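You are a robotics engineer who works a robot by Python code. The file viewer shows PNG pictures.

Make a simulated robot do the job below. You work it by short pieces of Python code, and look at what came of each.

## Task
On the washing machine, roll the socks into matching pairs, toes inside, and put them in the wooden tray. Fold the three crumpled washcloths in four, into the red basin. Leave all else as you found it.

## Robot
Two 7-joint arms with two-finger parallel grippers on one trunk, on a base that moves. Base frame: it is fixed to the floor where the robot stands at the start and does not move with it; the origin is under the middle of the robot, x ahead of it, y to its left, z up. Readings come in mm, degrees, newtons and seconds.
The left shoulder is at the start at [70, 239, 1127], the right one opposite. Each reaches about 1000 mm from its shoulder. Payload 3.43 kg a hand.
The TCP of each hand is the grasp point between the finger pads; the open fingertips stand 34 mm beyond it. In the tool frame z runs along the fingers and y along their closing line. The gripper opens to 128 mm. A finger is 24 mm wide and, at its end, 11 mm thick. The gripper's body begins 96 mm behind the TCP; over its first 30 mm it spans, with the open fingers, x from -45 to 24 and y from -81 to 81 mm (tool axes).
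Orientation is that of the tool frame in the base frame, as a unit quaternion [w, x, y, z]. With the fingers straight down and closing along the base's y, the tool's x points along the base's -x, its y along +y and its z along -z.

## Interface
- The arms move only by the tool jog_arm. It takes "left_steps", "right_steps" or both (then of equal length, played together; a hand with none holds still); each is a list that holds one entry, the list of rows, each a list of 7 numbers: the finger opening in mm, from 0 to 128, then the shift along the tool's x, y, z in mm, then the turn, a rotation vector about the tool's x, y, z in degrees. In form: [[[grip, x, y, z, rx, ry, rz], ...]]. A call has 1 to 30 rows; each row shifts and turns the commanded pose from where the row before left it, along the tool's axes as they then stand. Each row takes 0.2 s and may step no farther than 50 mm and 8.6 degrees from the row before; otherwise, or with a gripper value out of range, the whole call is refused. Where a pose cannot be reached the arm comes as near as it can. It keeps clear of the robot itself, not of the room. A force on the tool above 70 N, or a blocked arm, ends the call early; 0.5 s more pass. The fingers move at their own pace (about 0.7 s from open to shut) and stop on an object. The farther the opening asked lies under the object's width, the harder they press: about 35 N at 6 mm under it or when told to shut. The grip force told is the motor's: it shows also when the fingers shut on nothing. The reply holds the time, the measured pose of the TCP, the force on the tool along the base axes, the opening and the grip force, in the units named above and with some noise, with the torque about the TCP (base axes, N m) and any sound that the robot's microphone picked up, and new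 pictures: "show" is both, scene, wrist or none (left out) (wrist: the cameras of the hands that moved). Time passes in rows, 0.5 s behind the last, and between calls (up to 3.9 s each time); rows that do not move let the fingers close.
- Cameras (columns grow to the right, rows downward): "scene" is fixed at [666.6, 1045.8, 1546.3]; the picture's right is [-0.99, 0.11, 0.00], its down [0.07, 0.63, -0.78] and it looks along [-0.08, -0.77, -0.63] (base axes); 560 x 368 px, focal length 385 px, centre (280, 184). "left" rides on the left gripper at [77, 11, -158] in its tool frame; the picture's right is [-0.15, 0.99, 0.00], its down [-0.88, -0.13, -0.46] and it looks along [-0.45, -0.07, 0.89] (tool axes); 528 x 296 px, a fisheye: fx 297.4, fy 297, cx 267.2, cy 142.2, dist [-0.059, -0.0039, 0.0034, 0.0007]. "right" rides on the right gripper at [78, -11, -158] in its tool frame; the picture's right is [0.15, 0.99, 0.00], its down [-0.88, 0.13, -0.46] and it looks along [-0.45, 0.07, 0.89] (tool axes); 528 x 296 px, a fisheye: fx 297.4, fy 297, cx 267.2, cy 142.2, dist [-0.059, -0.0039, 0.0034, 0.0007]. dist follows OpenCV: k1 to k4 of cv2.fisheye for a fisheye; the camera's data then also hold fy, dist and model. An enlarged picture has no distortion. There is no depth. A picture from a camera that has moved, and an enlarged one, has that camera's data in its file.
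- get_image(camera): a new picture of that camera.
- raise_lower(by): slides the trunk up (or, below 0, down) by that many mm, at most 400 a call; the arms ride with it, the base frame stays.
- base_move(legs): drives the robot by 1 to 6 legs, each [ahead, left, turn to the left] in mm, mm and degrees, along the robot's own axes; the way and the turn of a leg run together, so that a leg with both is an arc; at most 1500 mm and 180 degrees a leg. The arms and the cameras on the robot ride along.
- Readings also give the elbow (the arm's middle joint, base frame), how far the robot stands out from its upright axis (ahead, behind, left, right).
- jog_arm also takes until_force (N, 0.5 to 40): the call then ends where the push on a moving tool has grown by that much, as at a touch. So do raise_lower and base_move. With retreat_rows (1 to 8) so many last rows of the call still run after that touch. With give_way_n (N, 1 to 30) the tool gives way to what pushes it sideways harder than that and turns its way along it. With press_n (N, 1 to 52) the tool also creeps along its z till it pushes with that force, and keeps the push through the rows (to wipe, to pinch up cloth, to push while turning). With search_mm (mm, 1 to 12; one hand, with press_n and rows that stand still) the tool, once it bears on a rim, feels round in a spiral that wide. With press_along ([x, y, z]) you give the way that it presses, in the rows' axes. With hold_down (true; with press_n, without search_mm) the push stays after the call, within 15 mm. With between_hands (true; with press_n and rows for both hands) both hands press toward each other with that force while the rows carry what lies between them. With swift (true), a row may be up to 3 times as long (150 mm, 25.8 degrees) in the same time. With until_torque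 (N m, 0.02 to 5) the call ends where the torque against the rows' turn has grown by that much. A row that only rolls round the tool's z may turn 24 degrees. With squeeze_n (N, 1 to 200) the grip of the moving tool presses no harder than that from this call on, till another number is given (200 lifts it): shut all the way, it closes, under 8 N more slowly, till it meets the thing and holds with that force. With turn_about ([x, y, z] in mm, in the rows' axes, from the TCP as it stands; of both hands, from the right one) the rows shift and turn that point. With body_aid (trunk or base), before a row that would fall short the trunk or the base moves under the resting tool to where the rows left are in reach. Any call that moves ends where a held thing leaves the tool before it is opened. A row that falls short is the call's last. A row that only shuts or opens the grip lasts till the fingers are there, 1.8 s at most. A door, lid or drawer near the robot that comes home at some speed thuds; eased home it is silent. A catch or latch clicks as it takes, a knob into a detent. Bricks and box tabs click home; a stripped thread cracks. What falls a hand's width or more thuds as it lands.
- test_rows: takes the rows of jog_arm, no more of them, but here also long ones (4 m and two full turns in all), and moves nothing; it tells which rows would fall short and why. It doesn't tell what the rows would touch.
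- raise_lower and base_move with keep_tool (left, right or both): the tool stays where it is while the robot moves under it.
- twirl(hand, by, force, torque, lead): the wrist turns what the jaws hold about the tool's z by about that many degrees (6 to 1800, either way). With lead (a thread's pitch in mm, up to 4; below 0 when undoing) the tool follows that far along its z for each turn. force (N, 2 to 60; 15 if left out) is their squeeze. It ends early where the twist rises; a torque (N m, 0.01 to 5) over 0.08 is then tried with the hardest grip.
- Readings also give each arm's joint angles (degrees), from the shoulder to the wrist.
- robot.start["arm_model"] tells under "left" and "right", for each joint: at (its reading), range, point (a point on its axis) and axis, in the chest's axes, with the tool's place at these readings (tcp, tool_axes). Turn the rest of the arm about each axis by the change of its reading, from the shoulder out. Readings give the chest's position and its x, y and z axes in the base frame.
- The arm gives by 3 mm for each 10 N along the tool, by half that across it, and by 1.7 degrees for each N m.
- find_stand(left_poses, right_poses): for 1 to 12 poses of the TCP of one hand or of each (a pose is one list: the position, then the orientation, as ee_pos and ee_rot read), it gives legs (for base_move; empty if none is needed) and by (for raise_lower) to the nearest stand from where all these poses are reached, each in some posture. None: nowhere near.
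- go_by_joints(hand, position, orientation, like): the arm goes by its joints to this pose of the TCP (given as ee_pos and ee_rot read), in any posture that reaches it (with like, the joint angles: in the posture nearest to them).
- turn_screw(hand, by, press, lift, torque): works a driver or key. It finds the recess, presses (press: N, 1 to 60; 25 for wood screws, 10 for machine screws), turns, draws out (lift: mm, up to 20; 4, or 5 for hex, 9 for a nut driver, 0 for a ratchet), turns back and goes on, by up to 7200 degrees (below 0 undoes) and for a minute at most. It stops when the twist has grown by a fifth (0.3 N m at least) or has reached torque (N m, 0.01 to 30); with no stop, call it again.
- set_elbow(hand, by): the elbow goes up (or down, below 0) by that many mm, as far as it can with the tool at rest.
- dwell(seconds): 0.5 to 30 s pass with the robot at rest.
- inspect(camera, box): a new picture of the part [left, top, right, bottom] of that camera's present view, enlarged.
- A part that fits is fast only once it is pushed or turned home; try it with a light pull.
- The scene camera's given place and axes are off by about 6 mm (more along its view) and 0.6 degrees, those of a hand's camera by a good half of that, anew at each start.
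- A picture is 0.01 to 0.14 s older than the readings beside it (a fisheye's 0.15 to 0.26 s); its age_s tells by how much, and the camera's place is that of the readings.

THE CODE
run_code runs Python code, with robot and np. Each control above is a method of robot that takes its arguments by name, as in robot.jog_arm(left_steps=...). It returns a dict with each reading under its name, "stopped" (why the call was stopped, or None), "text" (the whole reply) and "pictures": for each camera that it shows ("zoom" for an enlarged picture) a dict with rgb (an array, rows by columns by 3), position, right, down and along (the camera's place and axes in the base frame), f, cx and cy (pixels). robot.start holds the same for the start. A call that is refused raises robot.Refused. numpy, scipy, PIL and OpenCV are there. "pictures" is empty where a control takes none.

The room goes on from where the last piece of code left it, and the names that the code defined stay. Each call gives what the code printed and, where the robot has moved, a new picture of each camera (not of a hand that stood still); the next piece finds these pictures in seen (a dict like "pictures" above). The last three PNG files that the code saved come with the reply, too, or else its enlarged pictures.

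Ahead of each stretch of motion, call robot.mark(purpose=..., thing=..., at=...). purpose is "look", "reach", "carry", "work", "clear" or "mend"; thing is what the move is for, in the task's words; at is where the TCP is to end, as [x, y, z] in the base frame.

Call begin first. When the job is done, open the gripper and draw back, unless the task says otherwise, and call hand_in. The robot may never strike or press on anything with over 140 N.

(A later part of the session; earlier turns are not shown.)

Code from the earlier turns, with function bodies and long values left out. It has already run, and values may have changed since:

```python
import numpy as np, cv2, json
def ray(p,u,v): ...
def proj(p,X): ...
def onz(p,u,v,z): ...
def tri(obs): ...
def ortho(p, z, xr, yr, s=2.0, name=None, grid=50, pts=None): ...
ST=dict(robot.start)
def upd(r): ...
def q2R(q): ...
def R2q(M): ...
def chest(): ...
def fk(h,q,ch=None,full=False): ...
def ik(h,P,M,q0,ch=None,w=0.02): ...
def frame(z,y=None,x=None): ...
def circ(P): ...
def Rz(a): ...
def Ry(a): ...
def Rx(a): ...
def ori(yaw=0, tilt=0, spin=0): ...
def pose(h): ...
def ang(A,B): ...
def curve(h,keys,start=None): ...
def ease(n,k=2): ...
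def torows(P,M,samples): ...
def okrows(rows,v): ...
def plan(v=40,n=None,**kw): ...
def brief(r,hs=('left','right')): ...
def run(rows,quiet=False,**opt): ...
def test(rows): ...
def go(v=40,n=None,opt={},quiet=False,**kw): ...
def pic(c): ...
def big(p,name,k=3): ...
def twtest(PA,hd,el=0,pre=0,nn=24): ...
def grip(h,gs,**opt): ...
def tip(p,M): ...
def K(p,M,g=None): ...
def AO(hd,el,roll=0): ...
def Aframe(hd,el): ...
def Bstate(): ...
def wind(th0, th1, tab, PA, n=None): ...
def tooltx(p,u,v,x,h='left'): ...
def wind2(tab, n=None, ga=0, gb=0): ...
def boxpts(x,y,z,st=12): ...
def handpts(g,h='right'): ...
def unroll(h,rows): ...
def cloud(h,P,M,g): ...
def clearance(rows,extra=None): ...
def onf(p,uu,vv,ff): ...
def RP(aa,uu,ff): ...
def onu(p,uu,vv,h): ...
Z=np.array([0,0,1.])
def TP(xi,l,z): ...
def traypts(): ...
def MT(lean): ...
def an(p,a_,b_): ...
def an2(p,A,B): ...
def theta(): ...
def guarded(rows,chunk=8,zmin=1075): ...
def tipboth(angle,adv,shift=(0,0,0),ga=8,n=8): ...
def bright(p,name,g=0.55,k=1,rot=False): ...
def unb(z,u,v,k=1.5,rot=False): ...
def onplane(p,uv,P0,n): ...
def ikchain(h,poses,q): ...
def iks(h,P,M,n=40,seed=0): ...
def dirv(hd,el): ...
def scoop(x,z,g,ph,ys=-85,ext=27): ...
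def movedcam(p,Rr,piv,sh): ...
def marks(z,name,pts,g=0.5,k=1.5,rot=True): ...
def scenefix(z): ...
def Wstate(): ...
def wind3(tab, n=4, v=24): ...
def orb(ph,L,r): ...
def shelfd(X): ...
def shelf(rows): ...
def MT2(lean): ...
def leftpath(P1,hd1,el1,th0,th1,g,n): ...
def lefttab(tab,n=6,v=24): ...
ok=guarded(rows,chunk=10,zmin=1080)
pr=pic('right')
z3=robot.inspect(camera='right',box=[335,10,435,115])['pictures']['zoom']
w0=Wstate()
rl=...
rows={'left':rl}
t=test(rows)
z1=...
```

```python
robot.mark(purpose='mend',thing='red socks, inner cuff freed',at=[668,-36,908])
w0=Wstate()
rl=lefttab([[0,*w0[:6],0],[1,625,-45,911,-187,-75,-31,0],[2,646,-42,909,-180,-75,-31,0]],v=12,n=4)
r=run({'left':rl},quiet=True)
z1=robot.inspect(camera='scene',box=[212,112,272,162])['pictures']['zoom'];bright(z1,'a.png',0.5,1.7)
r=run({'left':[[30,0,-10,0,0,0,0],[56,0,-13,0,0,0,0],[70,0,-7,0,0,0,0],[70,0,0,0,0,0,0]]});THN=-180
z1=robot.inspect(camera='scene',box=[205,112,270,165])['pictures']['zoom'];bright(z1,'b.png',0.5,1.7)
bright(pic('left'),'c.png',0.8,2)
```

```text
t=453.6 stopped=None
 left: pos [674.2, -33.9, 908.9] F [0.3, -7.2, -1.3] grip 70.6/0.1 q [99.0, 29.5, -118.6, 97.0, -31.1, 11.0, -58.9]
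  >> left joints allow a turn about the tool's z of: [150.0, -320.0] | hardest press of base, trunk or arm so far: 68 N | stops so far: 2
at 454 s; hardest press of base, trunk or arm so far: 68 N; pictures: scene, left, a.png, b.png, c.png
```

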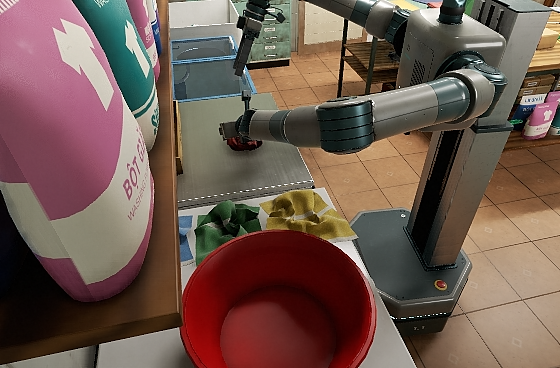

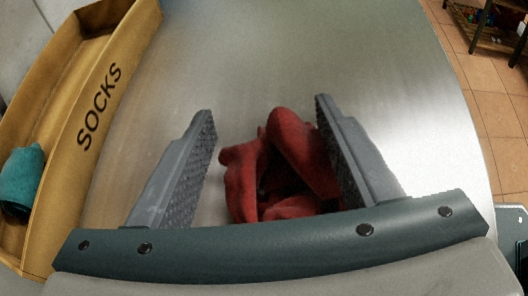

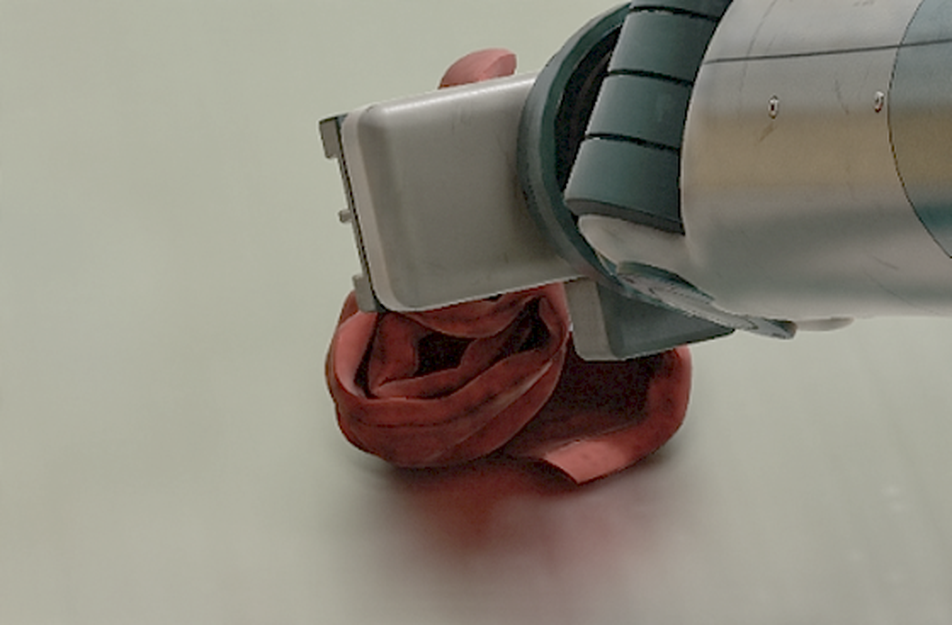

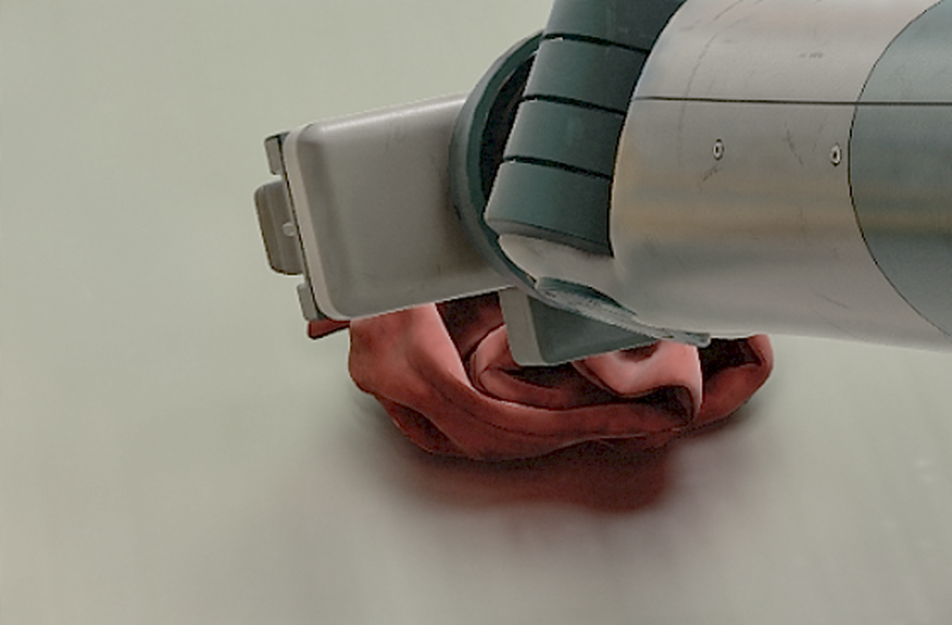

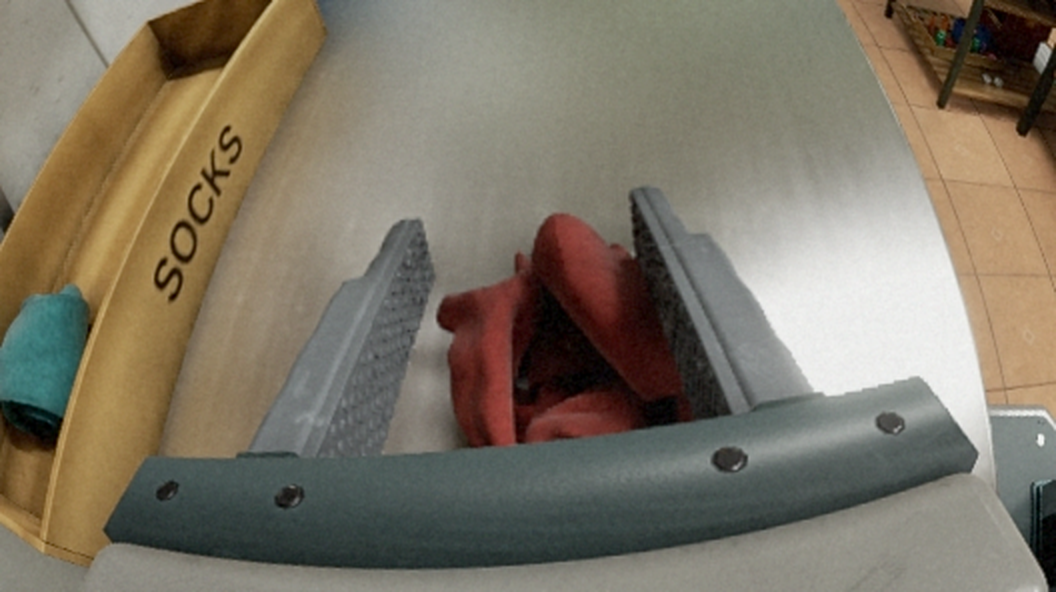

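```python
w0=Wstate()
rl=lefttab([[0,*w0[:6],70],[1,655,25,975,-180,-75,-33,70],[2,615,110,1050,-178,-72,-32,70]],v=24,n=10)
rr=plan(n=len(rl),v=40,right=[([640,-150,1040],ori(18,20,-8),84),([640,-75,1000],ori(12,16,0),84)])['right']
rows={'left':rl,'right':rr};print(len(rl),len(rr),clearance(rows));t=test(rows)
if 'every row' in t['text'] and min(c[0] for c in clearance(rows))>30:
    robot.mark(purpose='mend',thing='red socks, inner cuff',at=[640,-75,1000])
    r=run(rows);print(ST['left_elbow']);THN=-178
    pr=pic('right');z3=robot.inspect(camera='right',box=[190,0,370,170])['pictures']['zoom'];bright(z3,'a.png',0.7,1.5,True)
    z2=robot.inspect(camera='left',box=[150,90,330,240])['pictures']['zoom'];bright(z2,'b.png',0.7,1.5)
    z1=robot.inspect(camera='scene',box=[212,118,272,165])['pictures']['zoom'];bright(z1,'c.png',0.5,1.7)
```

```text
11 11 [(138, None, 885), (126, None, 895), (108, None, 909), (91, None, 923), (77, None, 939), (69, None, 954), (70, None, 970), (68, None, 979), (74, None, 972), (79, None, 967), (80, None, 964)]
every row is in reach
t=457.3 stopped=None
 left: pos [614.6, 109.9, 1049.2] F [1.3, -7.3, -1.1] grip 70.6/0.0 q [123.3, 48.5, -128.5, 112.8, -27.0, 20.3, -52.8]
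 right: pos [640.0, -76.3, 1000.5] F [0.1, -0.1, 0.4] grip 82.8/0.1 q [104.1, 27.3, -93.6, 102.7, -91.6, 82.7, -116.2]
  >> left joints allow a turn about the tool's z of: [150.0, -270.0] | right joints allow a turn about the tool's z of: [290.0, -50.0] | hardest press of base, trunk or arm so far: 68 N | stops so far: 2
[335.0, 543.0, 1277.0]
at 457 s; hardest press of base, trunk or arm so far: 68 N; pictures: scene, right, left, a.png, b.png, c.png
```

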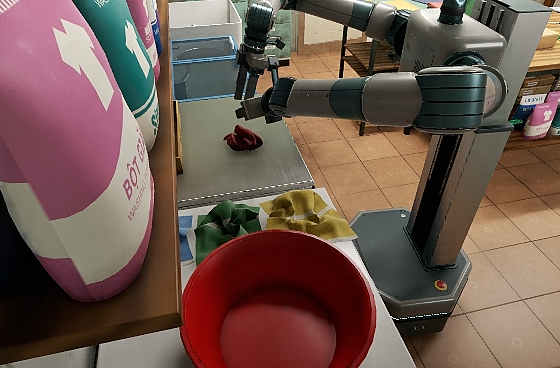

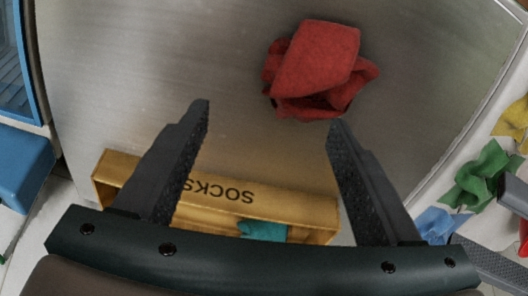

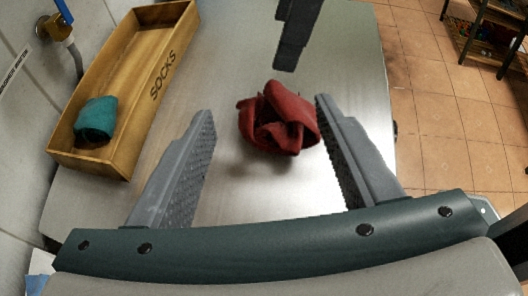

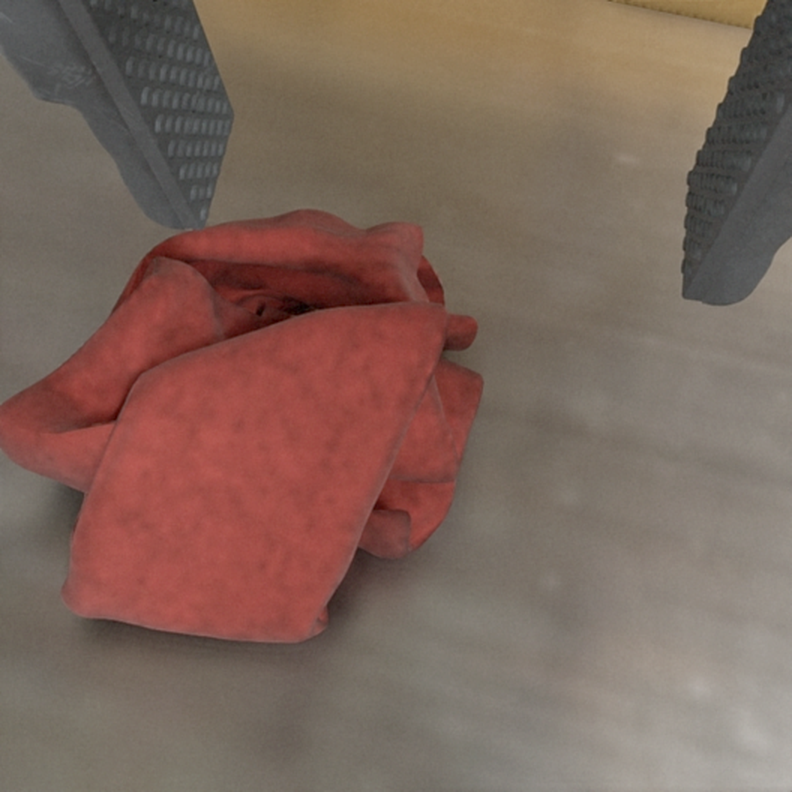

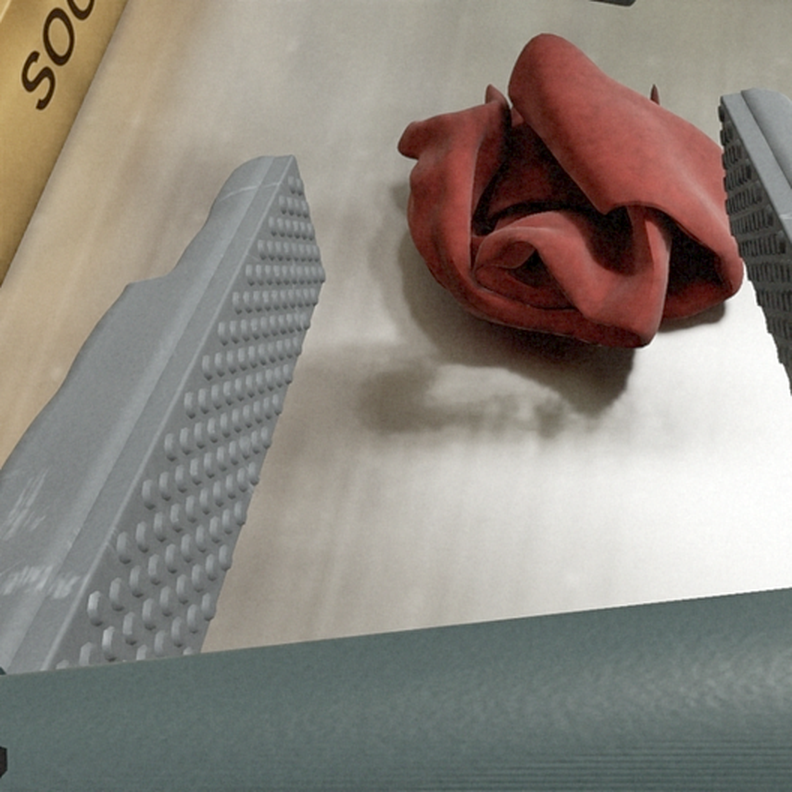

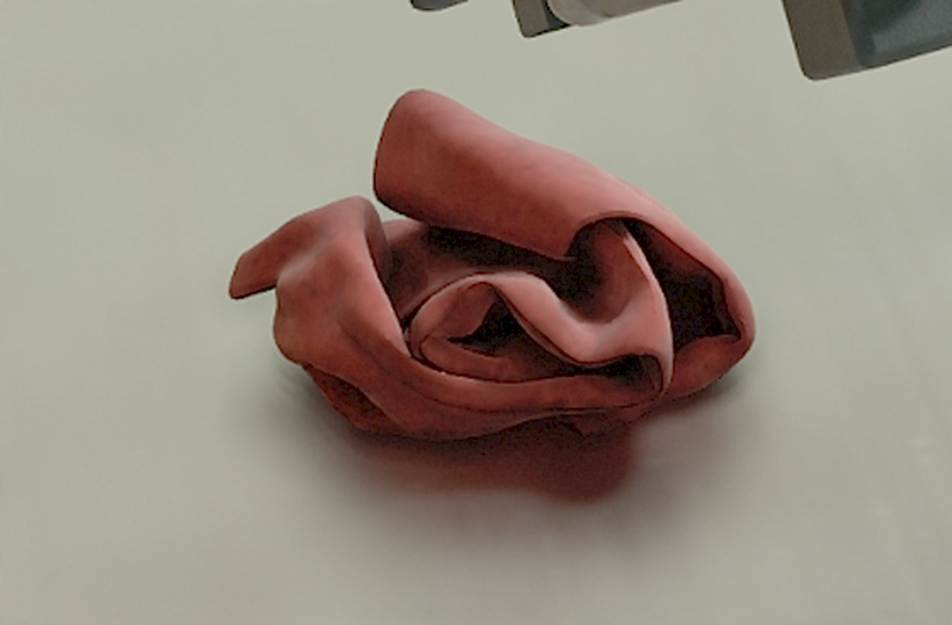

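```python
sf=scenefix(z1)
print('heel tip',tri([(z2,*unb(z2,545,36)),(z3,*unb(z3,440,308,1.5,True))]),tri([(z2,*unb(z2,545,36)),(sf,*unb(z1,415,92,1.7))]))
print('cuff far corner',tri([(z2,*unb(z2,400,150)),(sf,*unb(z1,232,295,1.7))]),tri([(z2,*unb(z2,400,150)),(z3,*unb(z3,312,210,1.5,True))]),tri([(z2,*unb(z2,400,150)),(z3,*unb(z3,420,228,1.5,True))]))
print('cuff top',tri([(z2,*unb(z2,490,87)),(z3,*unb(z3,476,325,1.5,True))]),tri([(z2,*unb(z2,500,103)),(z3,*unb(z3,422,226,1.5,True))]))
for zz in(870,885,900):
    print(zz,[onplane(z3,unb(z3,*uv,1.5,True),np.array([0,0,zz]),Z).round()[:2] for uv in((160,245),(312,210),(422,226),(400,300),(160,260),(0,420),(65,600),(320,635))])
    print('   ',[onplane(z2,unb(z2,*uv),np.array([0,0,zz]),Z).round()[:2] for uv in((400,150),(410,210),(470,270),(500,103),(650,345))])
ortho(pr,880,(560,760),(-140,60),4,'a.png',grid=25)
ortho(pic('left'),880,(560,760),(-140,60),4,'b.png',grid=25)
```

```text
heel tip (array([668.6, -62.7, 908.2]), [3.0, 3.0]) (array([665. , -63.1, 903.8]), [1.9, 1.9])
cuff far corner (array([713.4, -34.1, 867.2]), [2.5, 2.5]) (array([702.3, -16.3, 892.7]), [2.8, 2.8]) (array([719.4, -38.1, 866.8]), [3.3, 3.3])
cuff top (array([691.7, -66.2, 872.6]), [1.7, 1.7]) (array([686.7, -45.8, 899.3]), [11.3, 11.3])
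870 [array([687.,  27.]), array([715.,  -7.]), array([722., -40.]), array([695., -44.]), array([683.,  25.]), array([624.,  36.]), array([592.,  -4.]), array([605., -61.])]
    [array([715., -34.]), array([703., -10.]), array([677.,   9.]), array([685., -61.]), array([613.,  24.])]
885 [array([678.,  20.]), array([705., -13.]), array([711., -44.]), array([686., -47.]), array([674.,  17.]), array([619.,  28.]), array([588., -10.]), array([601., -64.])]
    [array([708., -23.]), array([698.,  -1.]), array([672.,  18.]), array([680., -49.]), array([612.,  32.])]
900 [array([669.,  12.]), array([694., -19.]), array([700., -48.]), array([676., -51.]), array([665.,   9.]), array([613.,  19.]), array([584., -16.]), array([596., -67.])]
    [array([702., -13.]), array([692.,   9.]), array([667.,  26.]), array([675., -37.]), array([610.,  40.])]
at 457 s; hardest press of base, trunk or arm so far: 68 N; pictures: a.png, b.png
```

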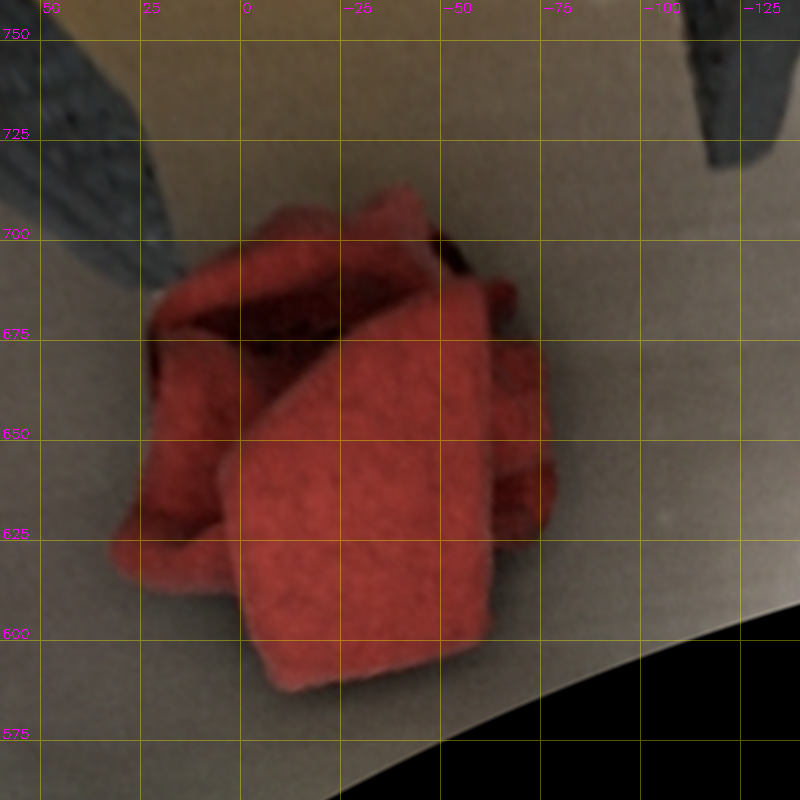

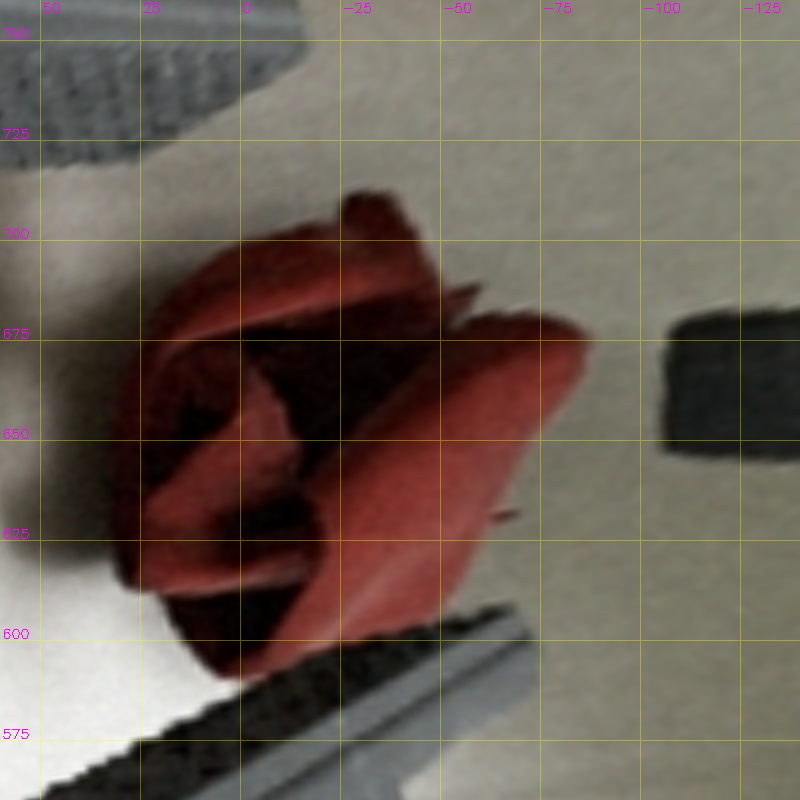

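```python
w0=Wstate()
Mg=AO(-70,-80,0);G=tip([699,-28,868],Mg);H=G-55*Mg[:,2];print(G,H)
rl=lefttab([[0,*w0[:6],70],[1,650,60,1045,-95,-71,-58,60],[2,*H,0,-70,-80,44]],v=24,n=10)
rr=plan(v=30,right=[([665,-215,1020],ori(20,20,0),84)])['right'];rr=rr+[[84,0,0,0,0,0,0]]*(len(rl)-len(rr))
rows={'left':rl,'right':rr};print(len(rl),shelf(rows)['left'],clearance(rows));t=test(rows)
if 'every row' in t['text'] and min(c[0] for c in clearance(rows))>30 and min(c[2] for c in clearance(rows))>905:
    robot.mark(purpose='mend',thing='red socks, inner cuff',at=list(G))
    ok=guarded(rows,chunk=13,zmin=1120);THN=0
    z2=robot.inspect(camera='left',box=[170,30,370,220])['pictures']['zoom']
    marks(z2,'a.png',[('t%d'%s,G+34*Mg[:,2]+s*Mg[:,1]) for s in(-21,0,21)],g=0.7,rot=False)
    z1=robot.inspect(camera='scene',box=[212,105,272,165])['pictures']['zoom'];bright(z1,'c.png',0.5,1.7)
```

```text
[696.98070006 -22.45201902 901.4834636 ] [693.71418546 -13.47734391 955.64789002]
27 [187, 185, 179, 172, 161, 150, 142, 134, 129, 125, 120, 113, 108, 105, 105, 107, 112, 113, 108, 106, 104, 104, 105, 109, 101, 96, 94] [(91, None, 966), (109, None, 969), (138, None, 974), (167, None, 979), (185, None, 982), (190, None, 984), (185, None, 984), (180, None, 984), (176, None, 984), (173, None, 984), (169, None, 984), (164, None, 984), (160, None, 984), (156, None, 984), (152, None, 984), (146, None, 984), (139, None, 984), (135, None, 981), (133, None, 976), (134, None, 969), (131, None, 963), (125, None, 955), (116, None, 947), (103, None, 939), (87, None, 929), (75, None, 923), (69, None, 920)]
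every row is in reach
13 [373.0, 384.0, 1395.0] [135.3, 22.5, -142.5, 99.8, -22.7, 32.0, 38.3] [0.5, -4.2, -0.9] [-0.2, 0.5, 0.3]
26 [452.0, 249.0, 1324.0] [120.4, 4.5, -134.5, 76.9, -41.7, 53.7, 154.5] [0.2, -1.6, -0.3] [0.1, 0.1, 0.6]
39 [452.0, 244.0, 1323.0] [120.2, 3.9, -135.1, 76.2, -41.1, 53.8, 156.6] [0.3, -1.6, -0.2] [0.2, -0.3, 0.5]
at 465 s; hardest press of base, trunk or arm so far: 68 N; pictures: scene, right, left, a.png, c.png
```

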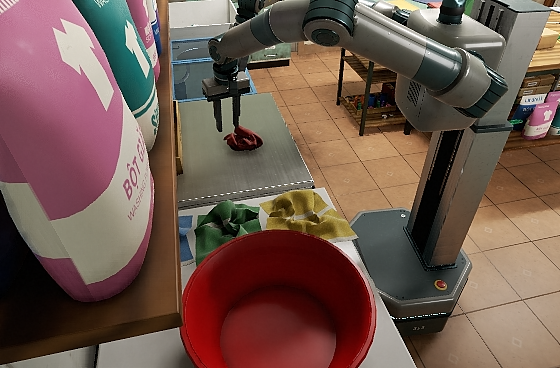

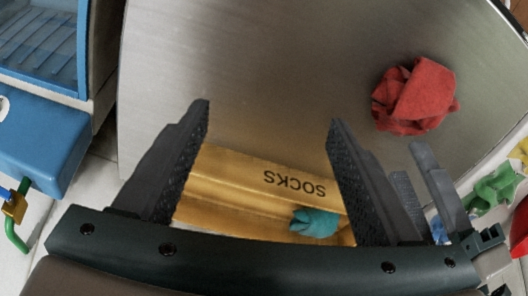

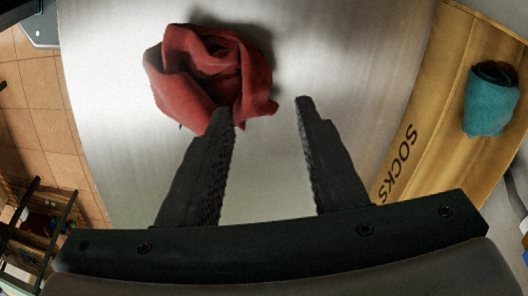

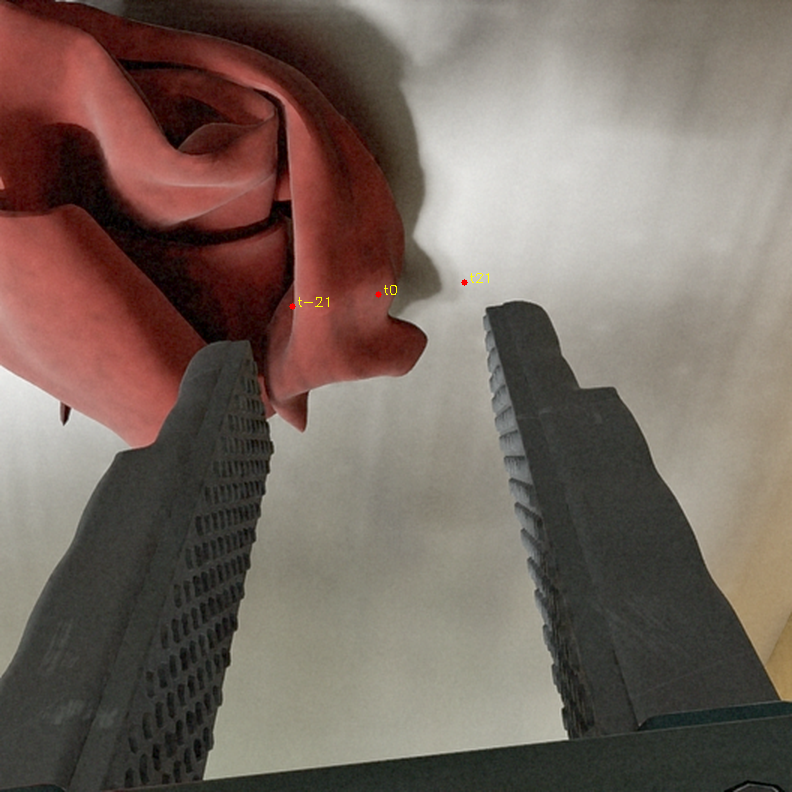

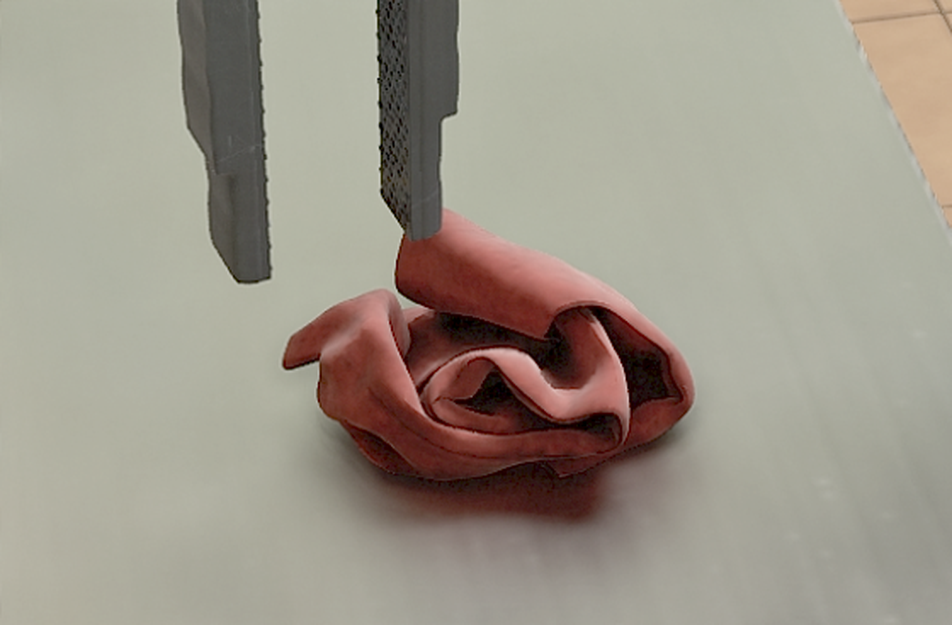

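```python
G2=G-7*Mg[:,1]+5*Mg[:,0]+[0,0,0];print(G2+34*Mg[:,2])
robot.mark(purpose='mend',thing='red socks, inner cuff',at=list(G2))
rows=plan(v=14,left=[(G2-32*Mg[:,2],Mg,50),(G2,Mg,50)]);t=test(rows)
r=run(rows)
z2=robot.inspect(camera='left',box=[170,30,370,220])['pictures']['zoom'];bright(z2,'a.png',0.7,1.3)
r=run({'left':[[22,0,0,0.1,0,0,0],[0,0,0,0,0,0,0]]},squeeze_n=20)
z1=robot.inspect(camera='scene',box=[212,105,272,165])['pictures']['zoom'];bright(z1,'c.png',0.5,1.7)
bright(pic('right'),'b.png',0.8,2,True)
```

```text
[690.73803121 -25.76705811 867.13175911]
every row is in reach
t=467.3 stopped=None
 left: pos [688.3, -20.0, 900.5] F [0.1, -1.2, 0.4] grip 49.5/0.1 q [116.6, 2.4, -137.2, 77.8, -43.1, 48.4, 158.1]
  >> left joints allow a turn about the tool's z of: [340.0, -20.0] | hardest press of base, trunk or arm so far: 68 N | stops so far: 2
t=469.4 stopped=None
 left: pos [688.4, -19.8, 900.3] F [0.6, -1.5, -0.4] grip 2.6/25.5 q [116.7, 2.4, -137.2, 77.9, -43.2, 48.2, 158.3]
  >> left joints allow a turn about the tool's z of: [340.0, -20.0] | hardest press of base, trunk or arm so far: 68 N | stops so far: 2
at 470 s; hardest press of base, trunk or arm so far: 68 N; pictures: scene, left, a.png, c.png, b.png
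```

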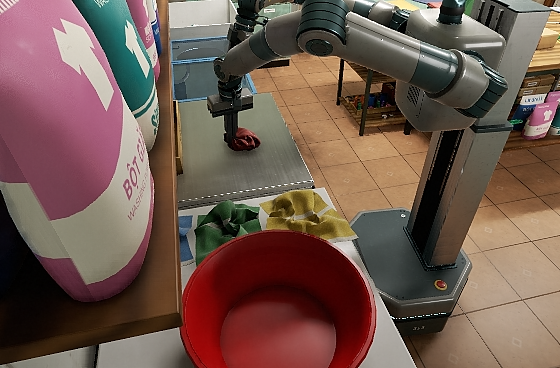

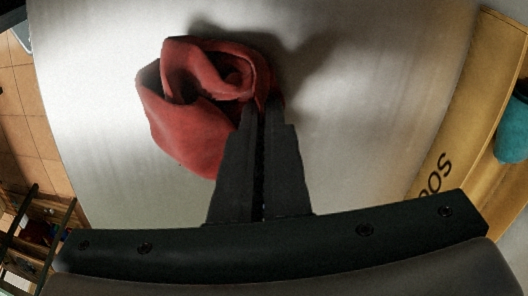

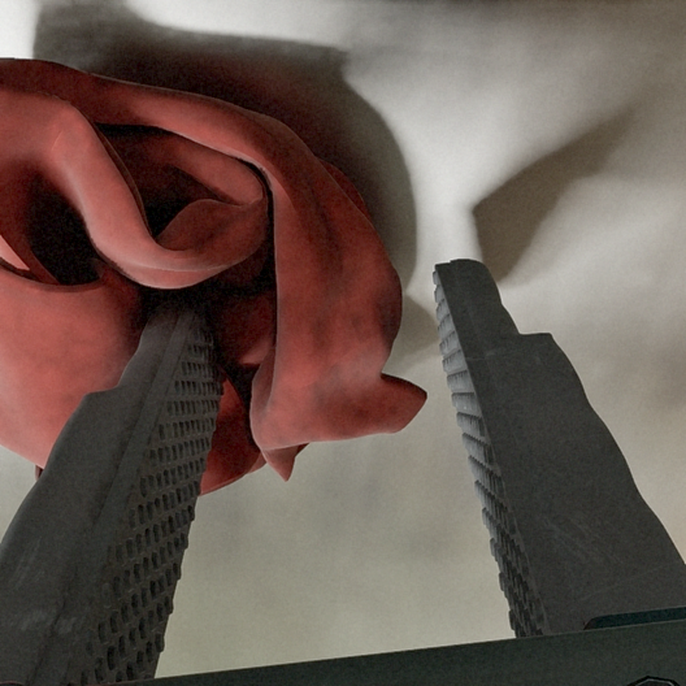

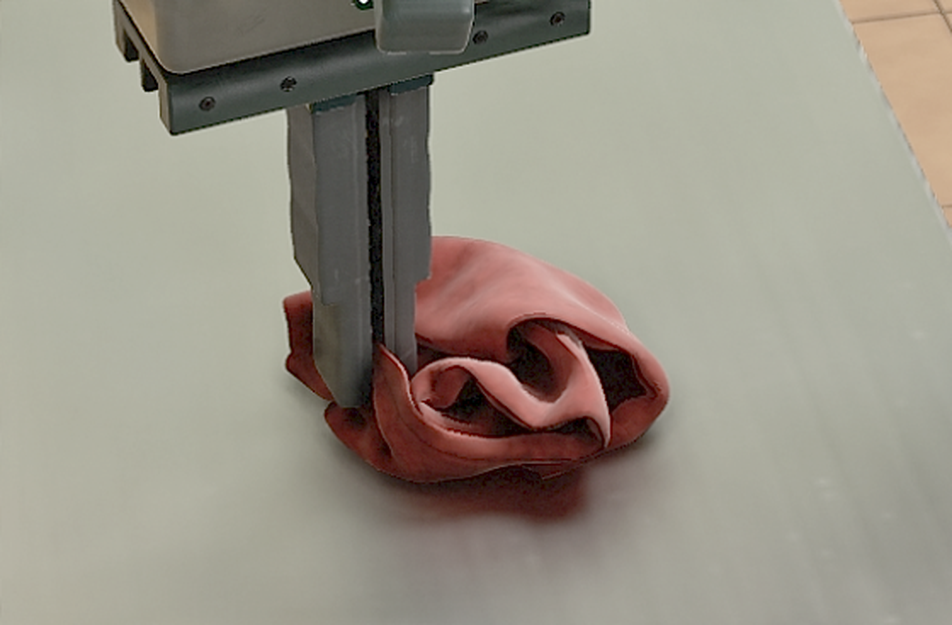

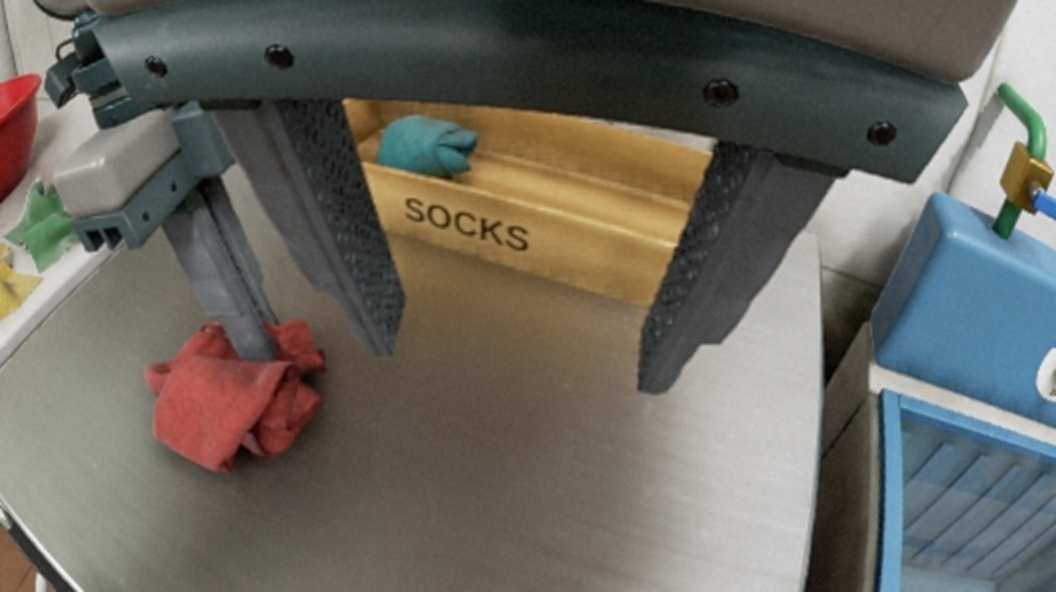

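```python
import inspect as _insp
brief(ST)
S=pic('scene');PL=pic('left');PR=pic('right')
```

```text
t=469.4 stopped=None
 left: pos [688.4, -19.8, 900.3] F [0.6, -1.5, -0.4] grip 2.6/25.5 q [116.7, 2.4, -137.2, 77.9, -43.2, 48.2, 158.3]
 right: pos [665.7, -215.4, 1019.9] F [0.4, 0.0, 0.7] grip 82.8/0.1 q [104.5, 44.1, -92.2, 103.7, -91.0, 79.7, -139.4]
at 470 s; hardest press of base, trunk or arm so far: 68 N; pictures: none, as the robot has not moved
```

```python
big(S,'s.png',2);bright(PL,'l.png',0.6,2);bright(PR,'r.png',0.6,2)
```

```text
at 470 s; hardest press of base, trunk or arm so far: 68 N; pictures: s.png, l.png, r.png
```

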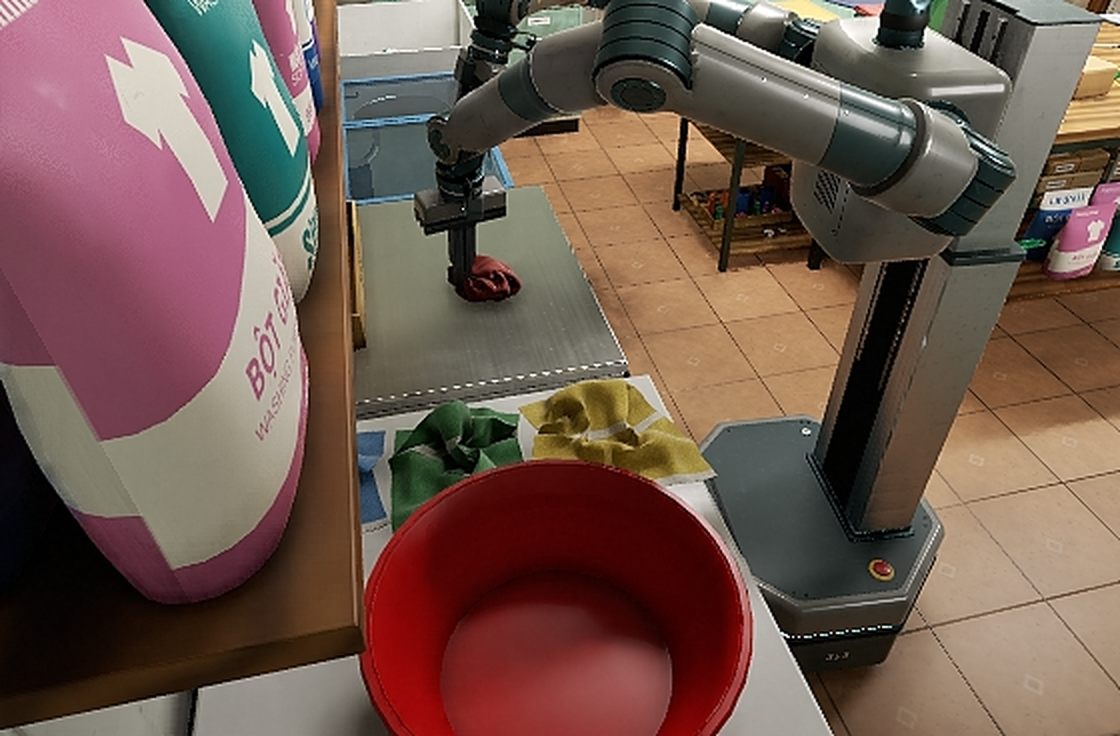

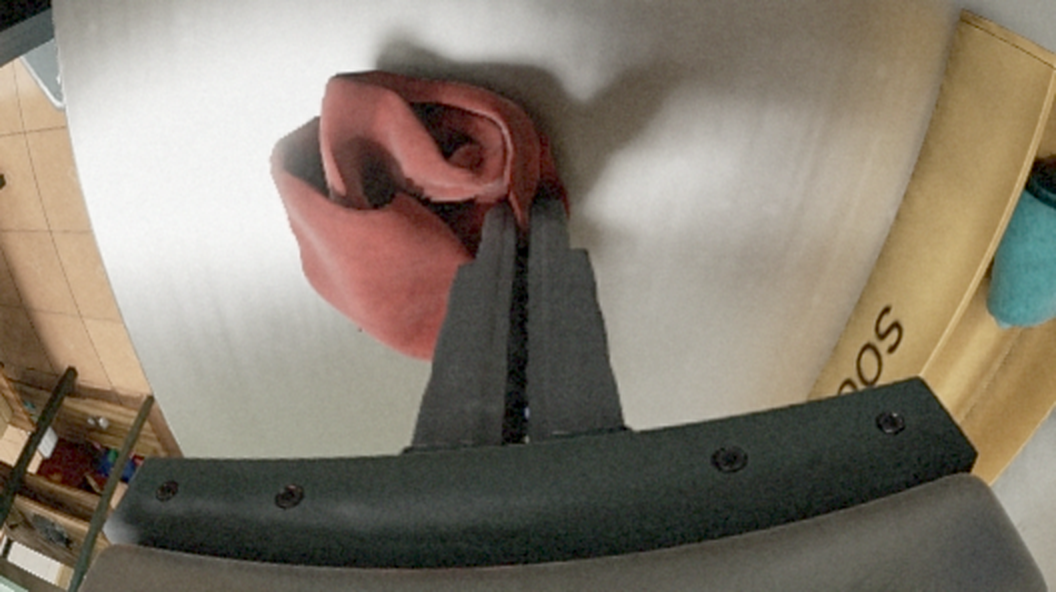

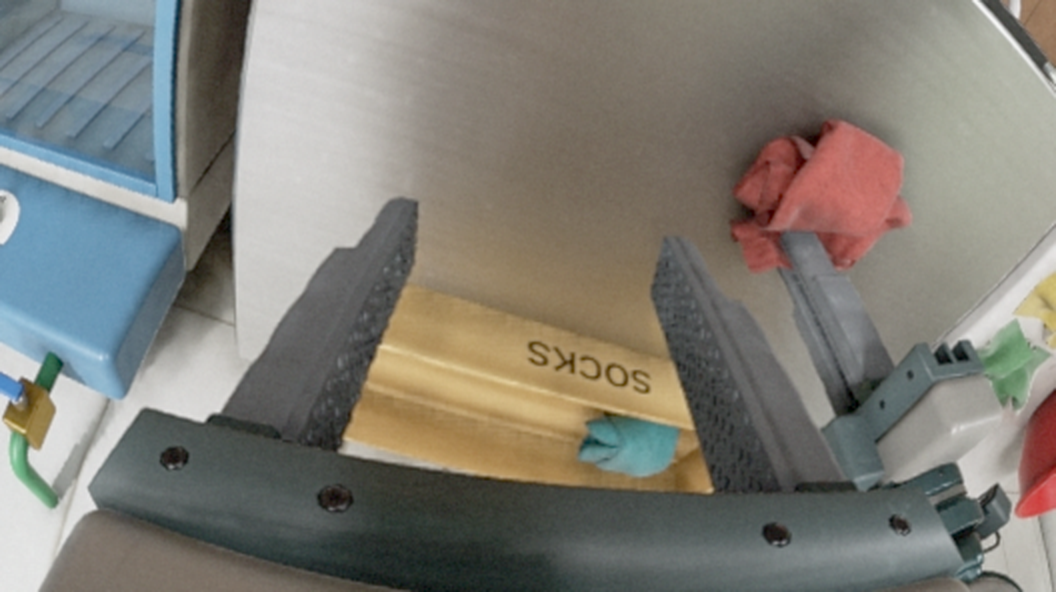

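```python
rows=plan(30,left=[((675,-12,980),AO(-70,-72,0),0),((640,5,1100),AO(-70,-55,0),0)])
print(shelf(rows),clearance(rows));test(rows)
robot.mark(purpose='mend',thing='red socks',at=[640,5,1100])
r=run(rows)
print(ST['left_elbow'])
```

```text
{'left': [121, 115, 114, 123, 118, 121, 127, 127]} [(77, None, 876), (82, None, 899), (86, None, 932), (102, None, 966), (120, None, 984), (123, None, 984), (123, None, 984), (119, None, 984)]
every row is in reach
t=472.1 stopped=None
 left: pos [639.7, 5.4, 1099.9] F [0.7, -4.6, -2.1] grip 2.6/21.1 q [132.5, 23.5, -127.4, 98.0, -38.6, 38.1, 157.1]
  >> left joints allow a turn about the tool's z of: [350.0, -40.0] | hardest press of base, trunk or arm so far: 68 N | stops so far: 2
[381.0, 386.0, 1385.0]
at 472 s; hardest press of base, trunk or arm so far: 68 N; pictures: scene, left
```

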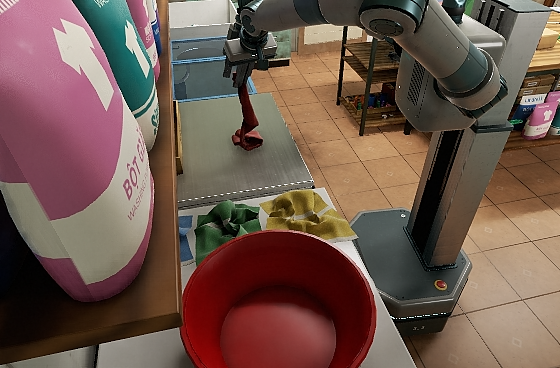

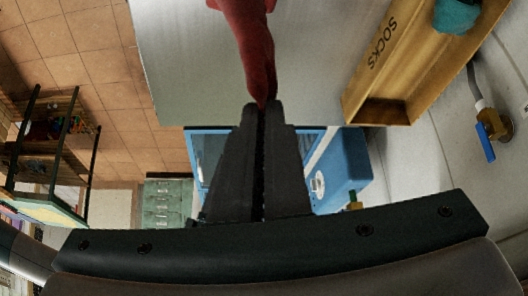

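```python
z1=robot.inspect(camera='scene',box=[200,55,300,165])['pictures']['zoom'];bright(z1,'a.png',0.55,1.5)
PR=pic('right');bright(PR,'r.png',0.6,2)
z2=robot.inspect(camera='right',box=[340,10,528,150])['pictures']['zoom'];bright(z2,'b.png',0.6,1.5)
```

```text
at 473 s; hardest press of base, trunk or arm so far: 68 N; pictures: a.png, r.png, b.png
```

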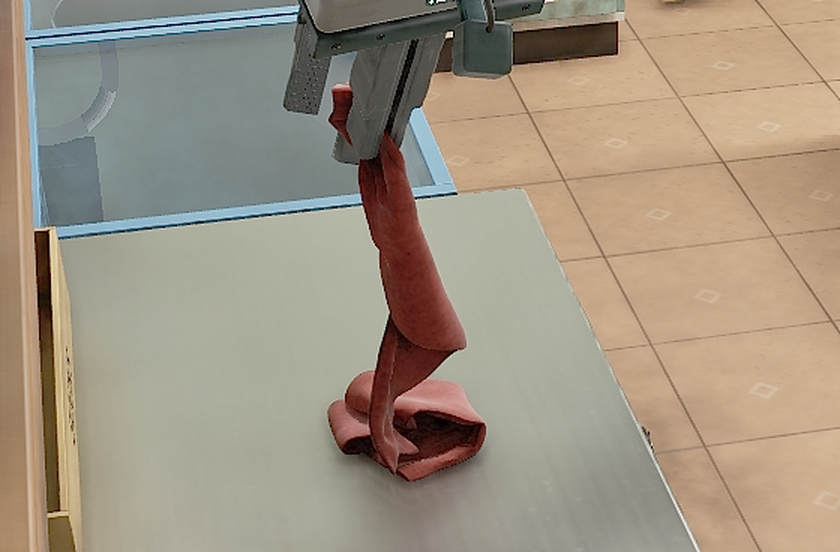

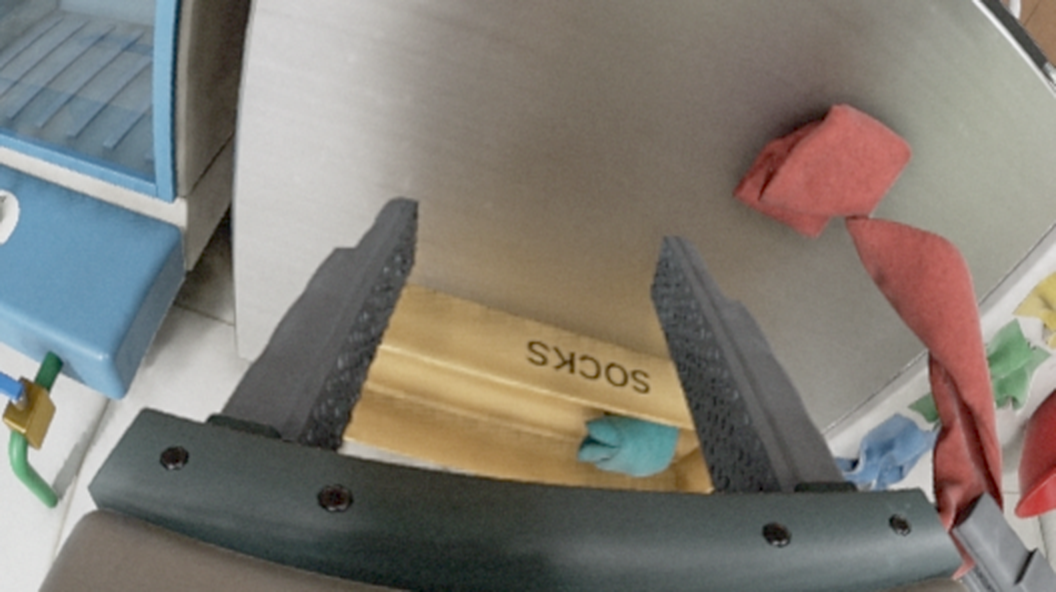

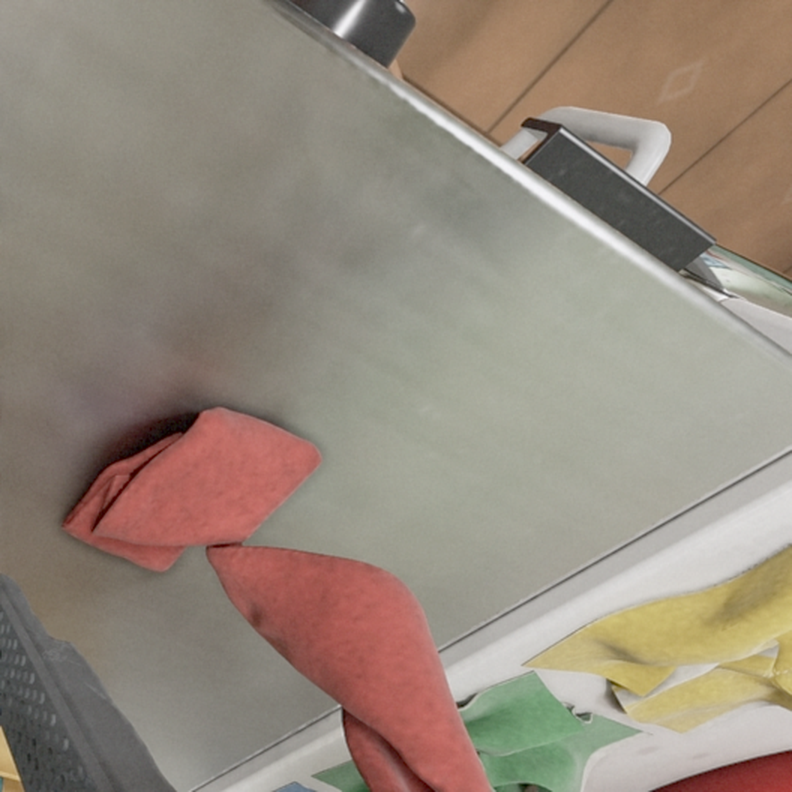

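```python
z1=robot.inspect(camera='scene',box=[225,112,275,162])['pictures']['zoom'];bright(z1,'a.png',0.5,1.5)
z2=robot.inspect(camera='right',box=[355,40,475,140])['pictures']['zoom'];bright(z2,'b.png',0.7,1.3,True)
z3=robot.inspect(camera='left',box=[180,0,320,120])['pictures']['zoom'];bright(z3,'c.png',0.5,1.2)
print(z1['rgb'].shape,z2['rgb'].shape)
```

```text
(368, 560, 3) (528, 528, 3)
at 473 s; hardest press of base, trunk or arm so far: 68 N; pictures: a.png, b.png, c.png
```

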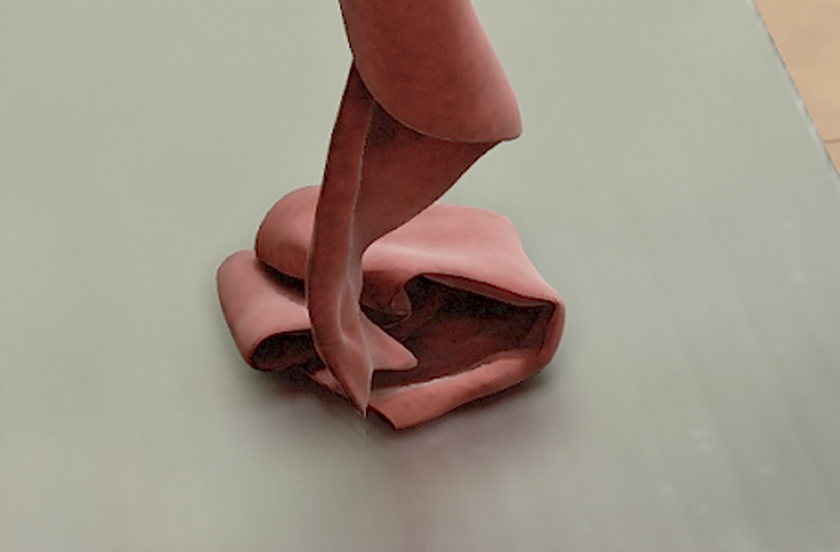

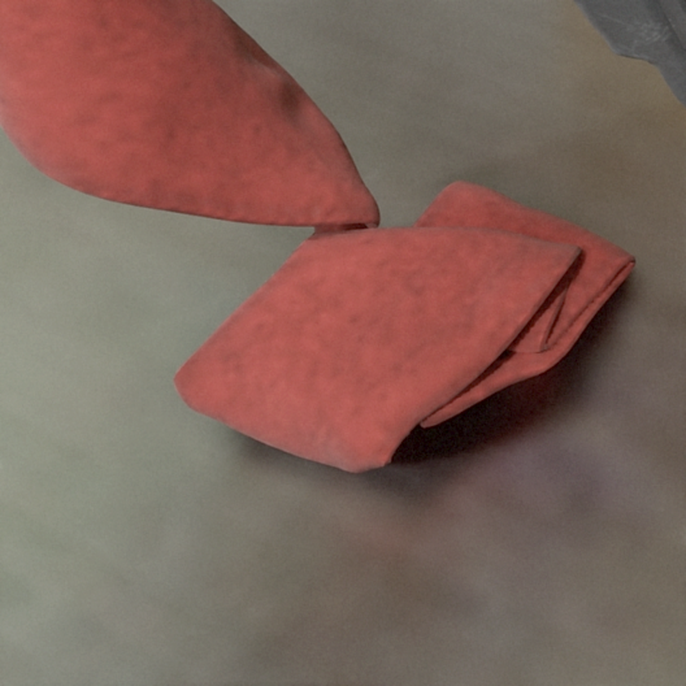

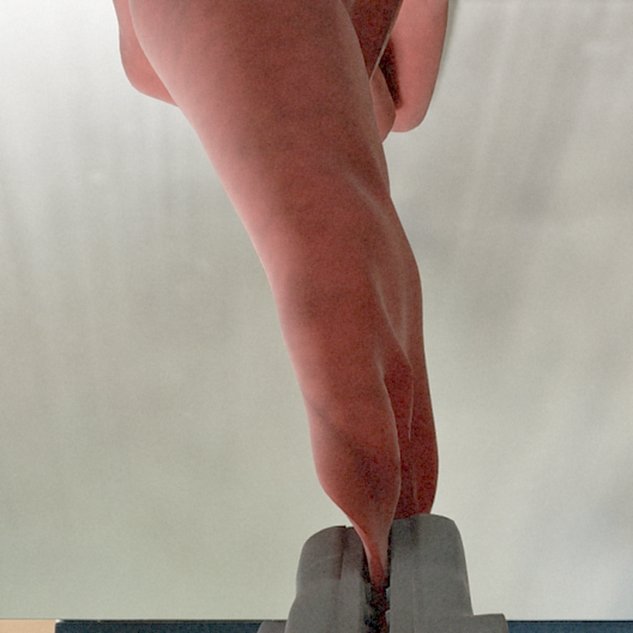

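```python
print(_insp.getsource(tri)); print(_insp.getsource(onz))
Z1=scenefix(z1)
def A1(u,v): return unb(z1,u,v,1.5)
def B2(u,v): return unb(z2,u,v,1.3,True)
for nm,a_,b_ in [('farloop +y',(250,365),(455,182)),('farloop -y',(222,262),(635,262)),('topfold -y',(262,225),(580,250)),('nearfold +y',(562,315),(177,378)),('nearfold -y',(510,215),(370,470)),('toe',(365,415),(378,222))]:
    print(nm,tri(Z1,A1(*a_),z2,B2(*b_)))
```

```text
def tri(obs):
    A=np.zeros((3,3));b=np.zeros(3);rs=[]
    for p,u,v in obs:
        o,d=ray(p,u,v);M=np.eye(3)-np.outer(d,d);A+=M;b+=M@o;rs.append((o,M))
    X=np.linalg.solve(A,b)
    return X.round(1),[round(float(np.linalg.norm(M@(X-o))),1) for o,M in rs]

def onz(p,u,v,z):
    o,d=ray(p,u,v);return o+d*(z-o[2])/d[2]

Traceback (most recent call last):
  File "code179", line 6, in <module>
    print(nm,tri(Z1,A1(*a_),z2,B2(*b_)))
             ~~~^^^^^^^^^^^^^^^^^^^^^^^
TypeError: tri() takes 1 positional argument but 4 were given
at 473 s; hardest press of base, trunk or arm so far: 68 N; pictures: none, as the robot has not moved
```

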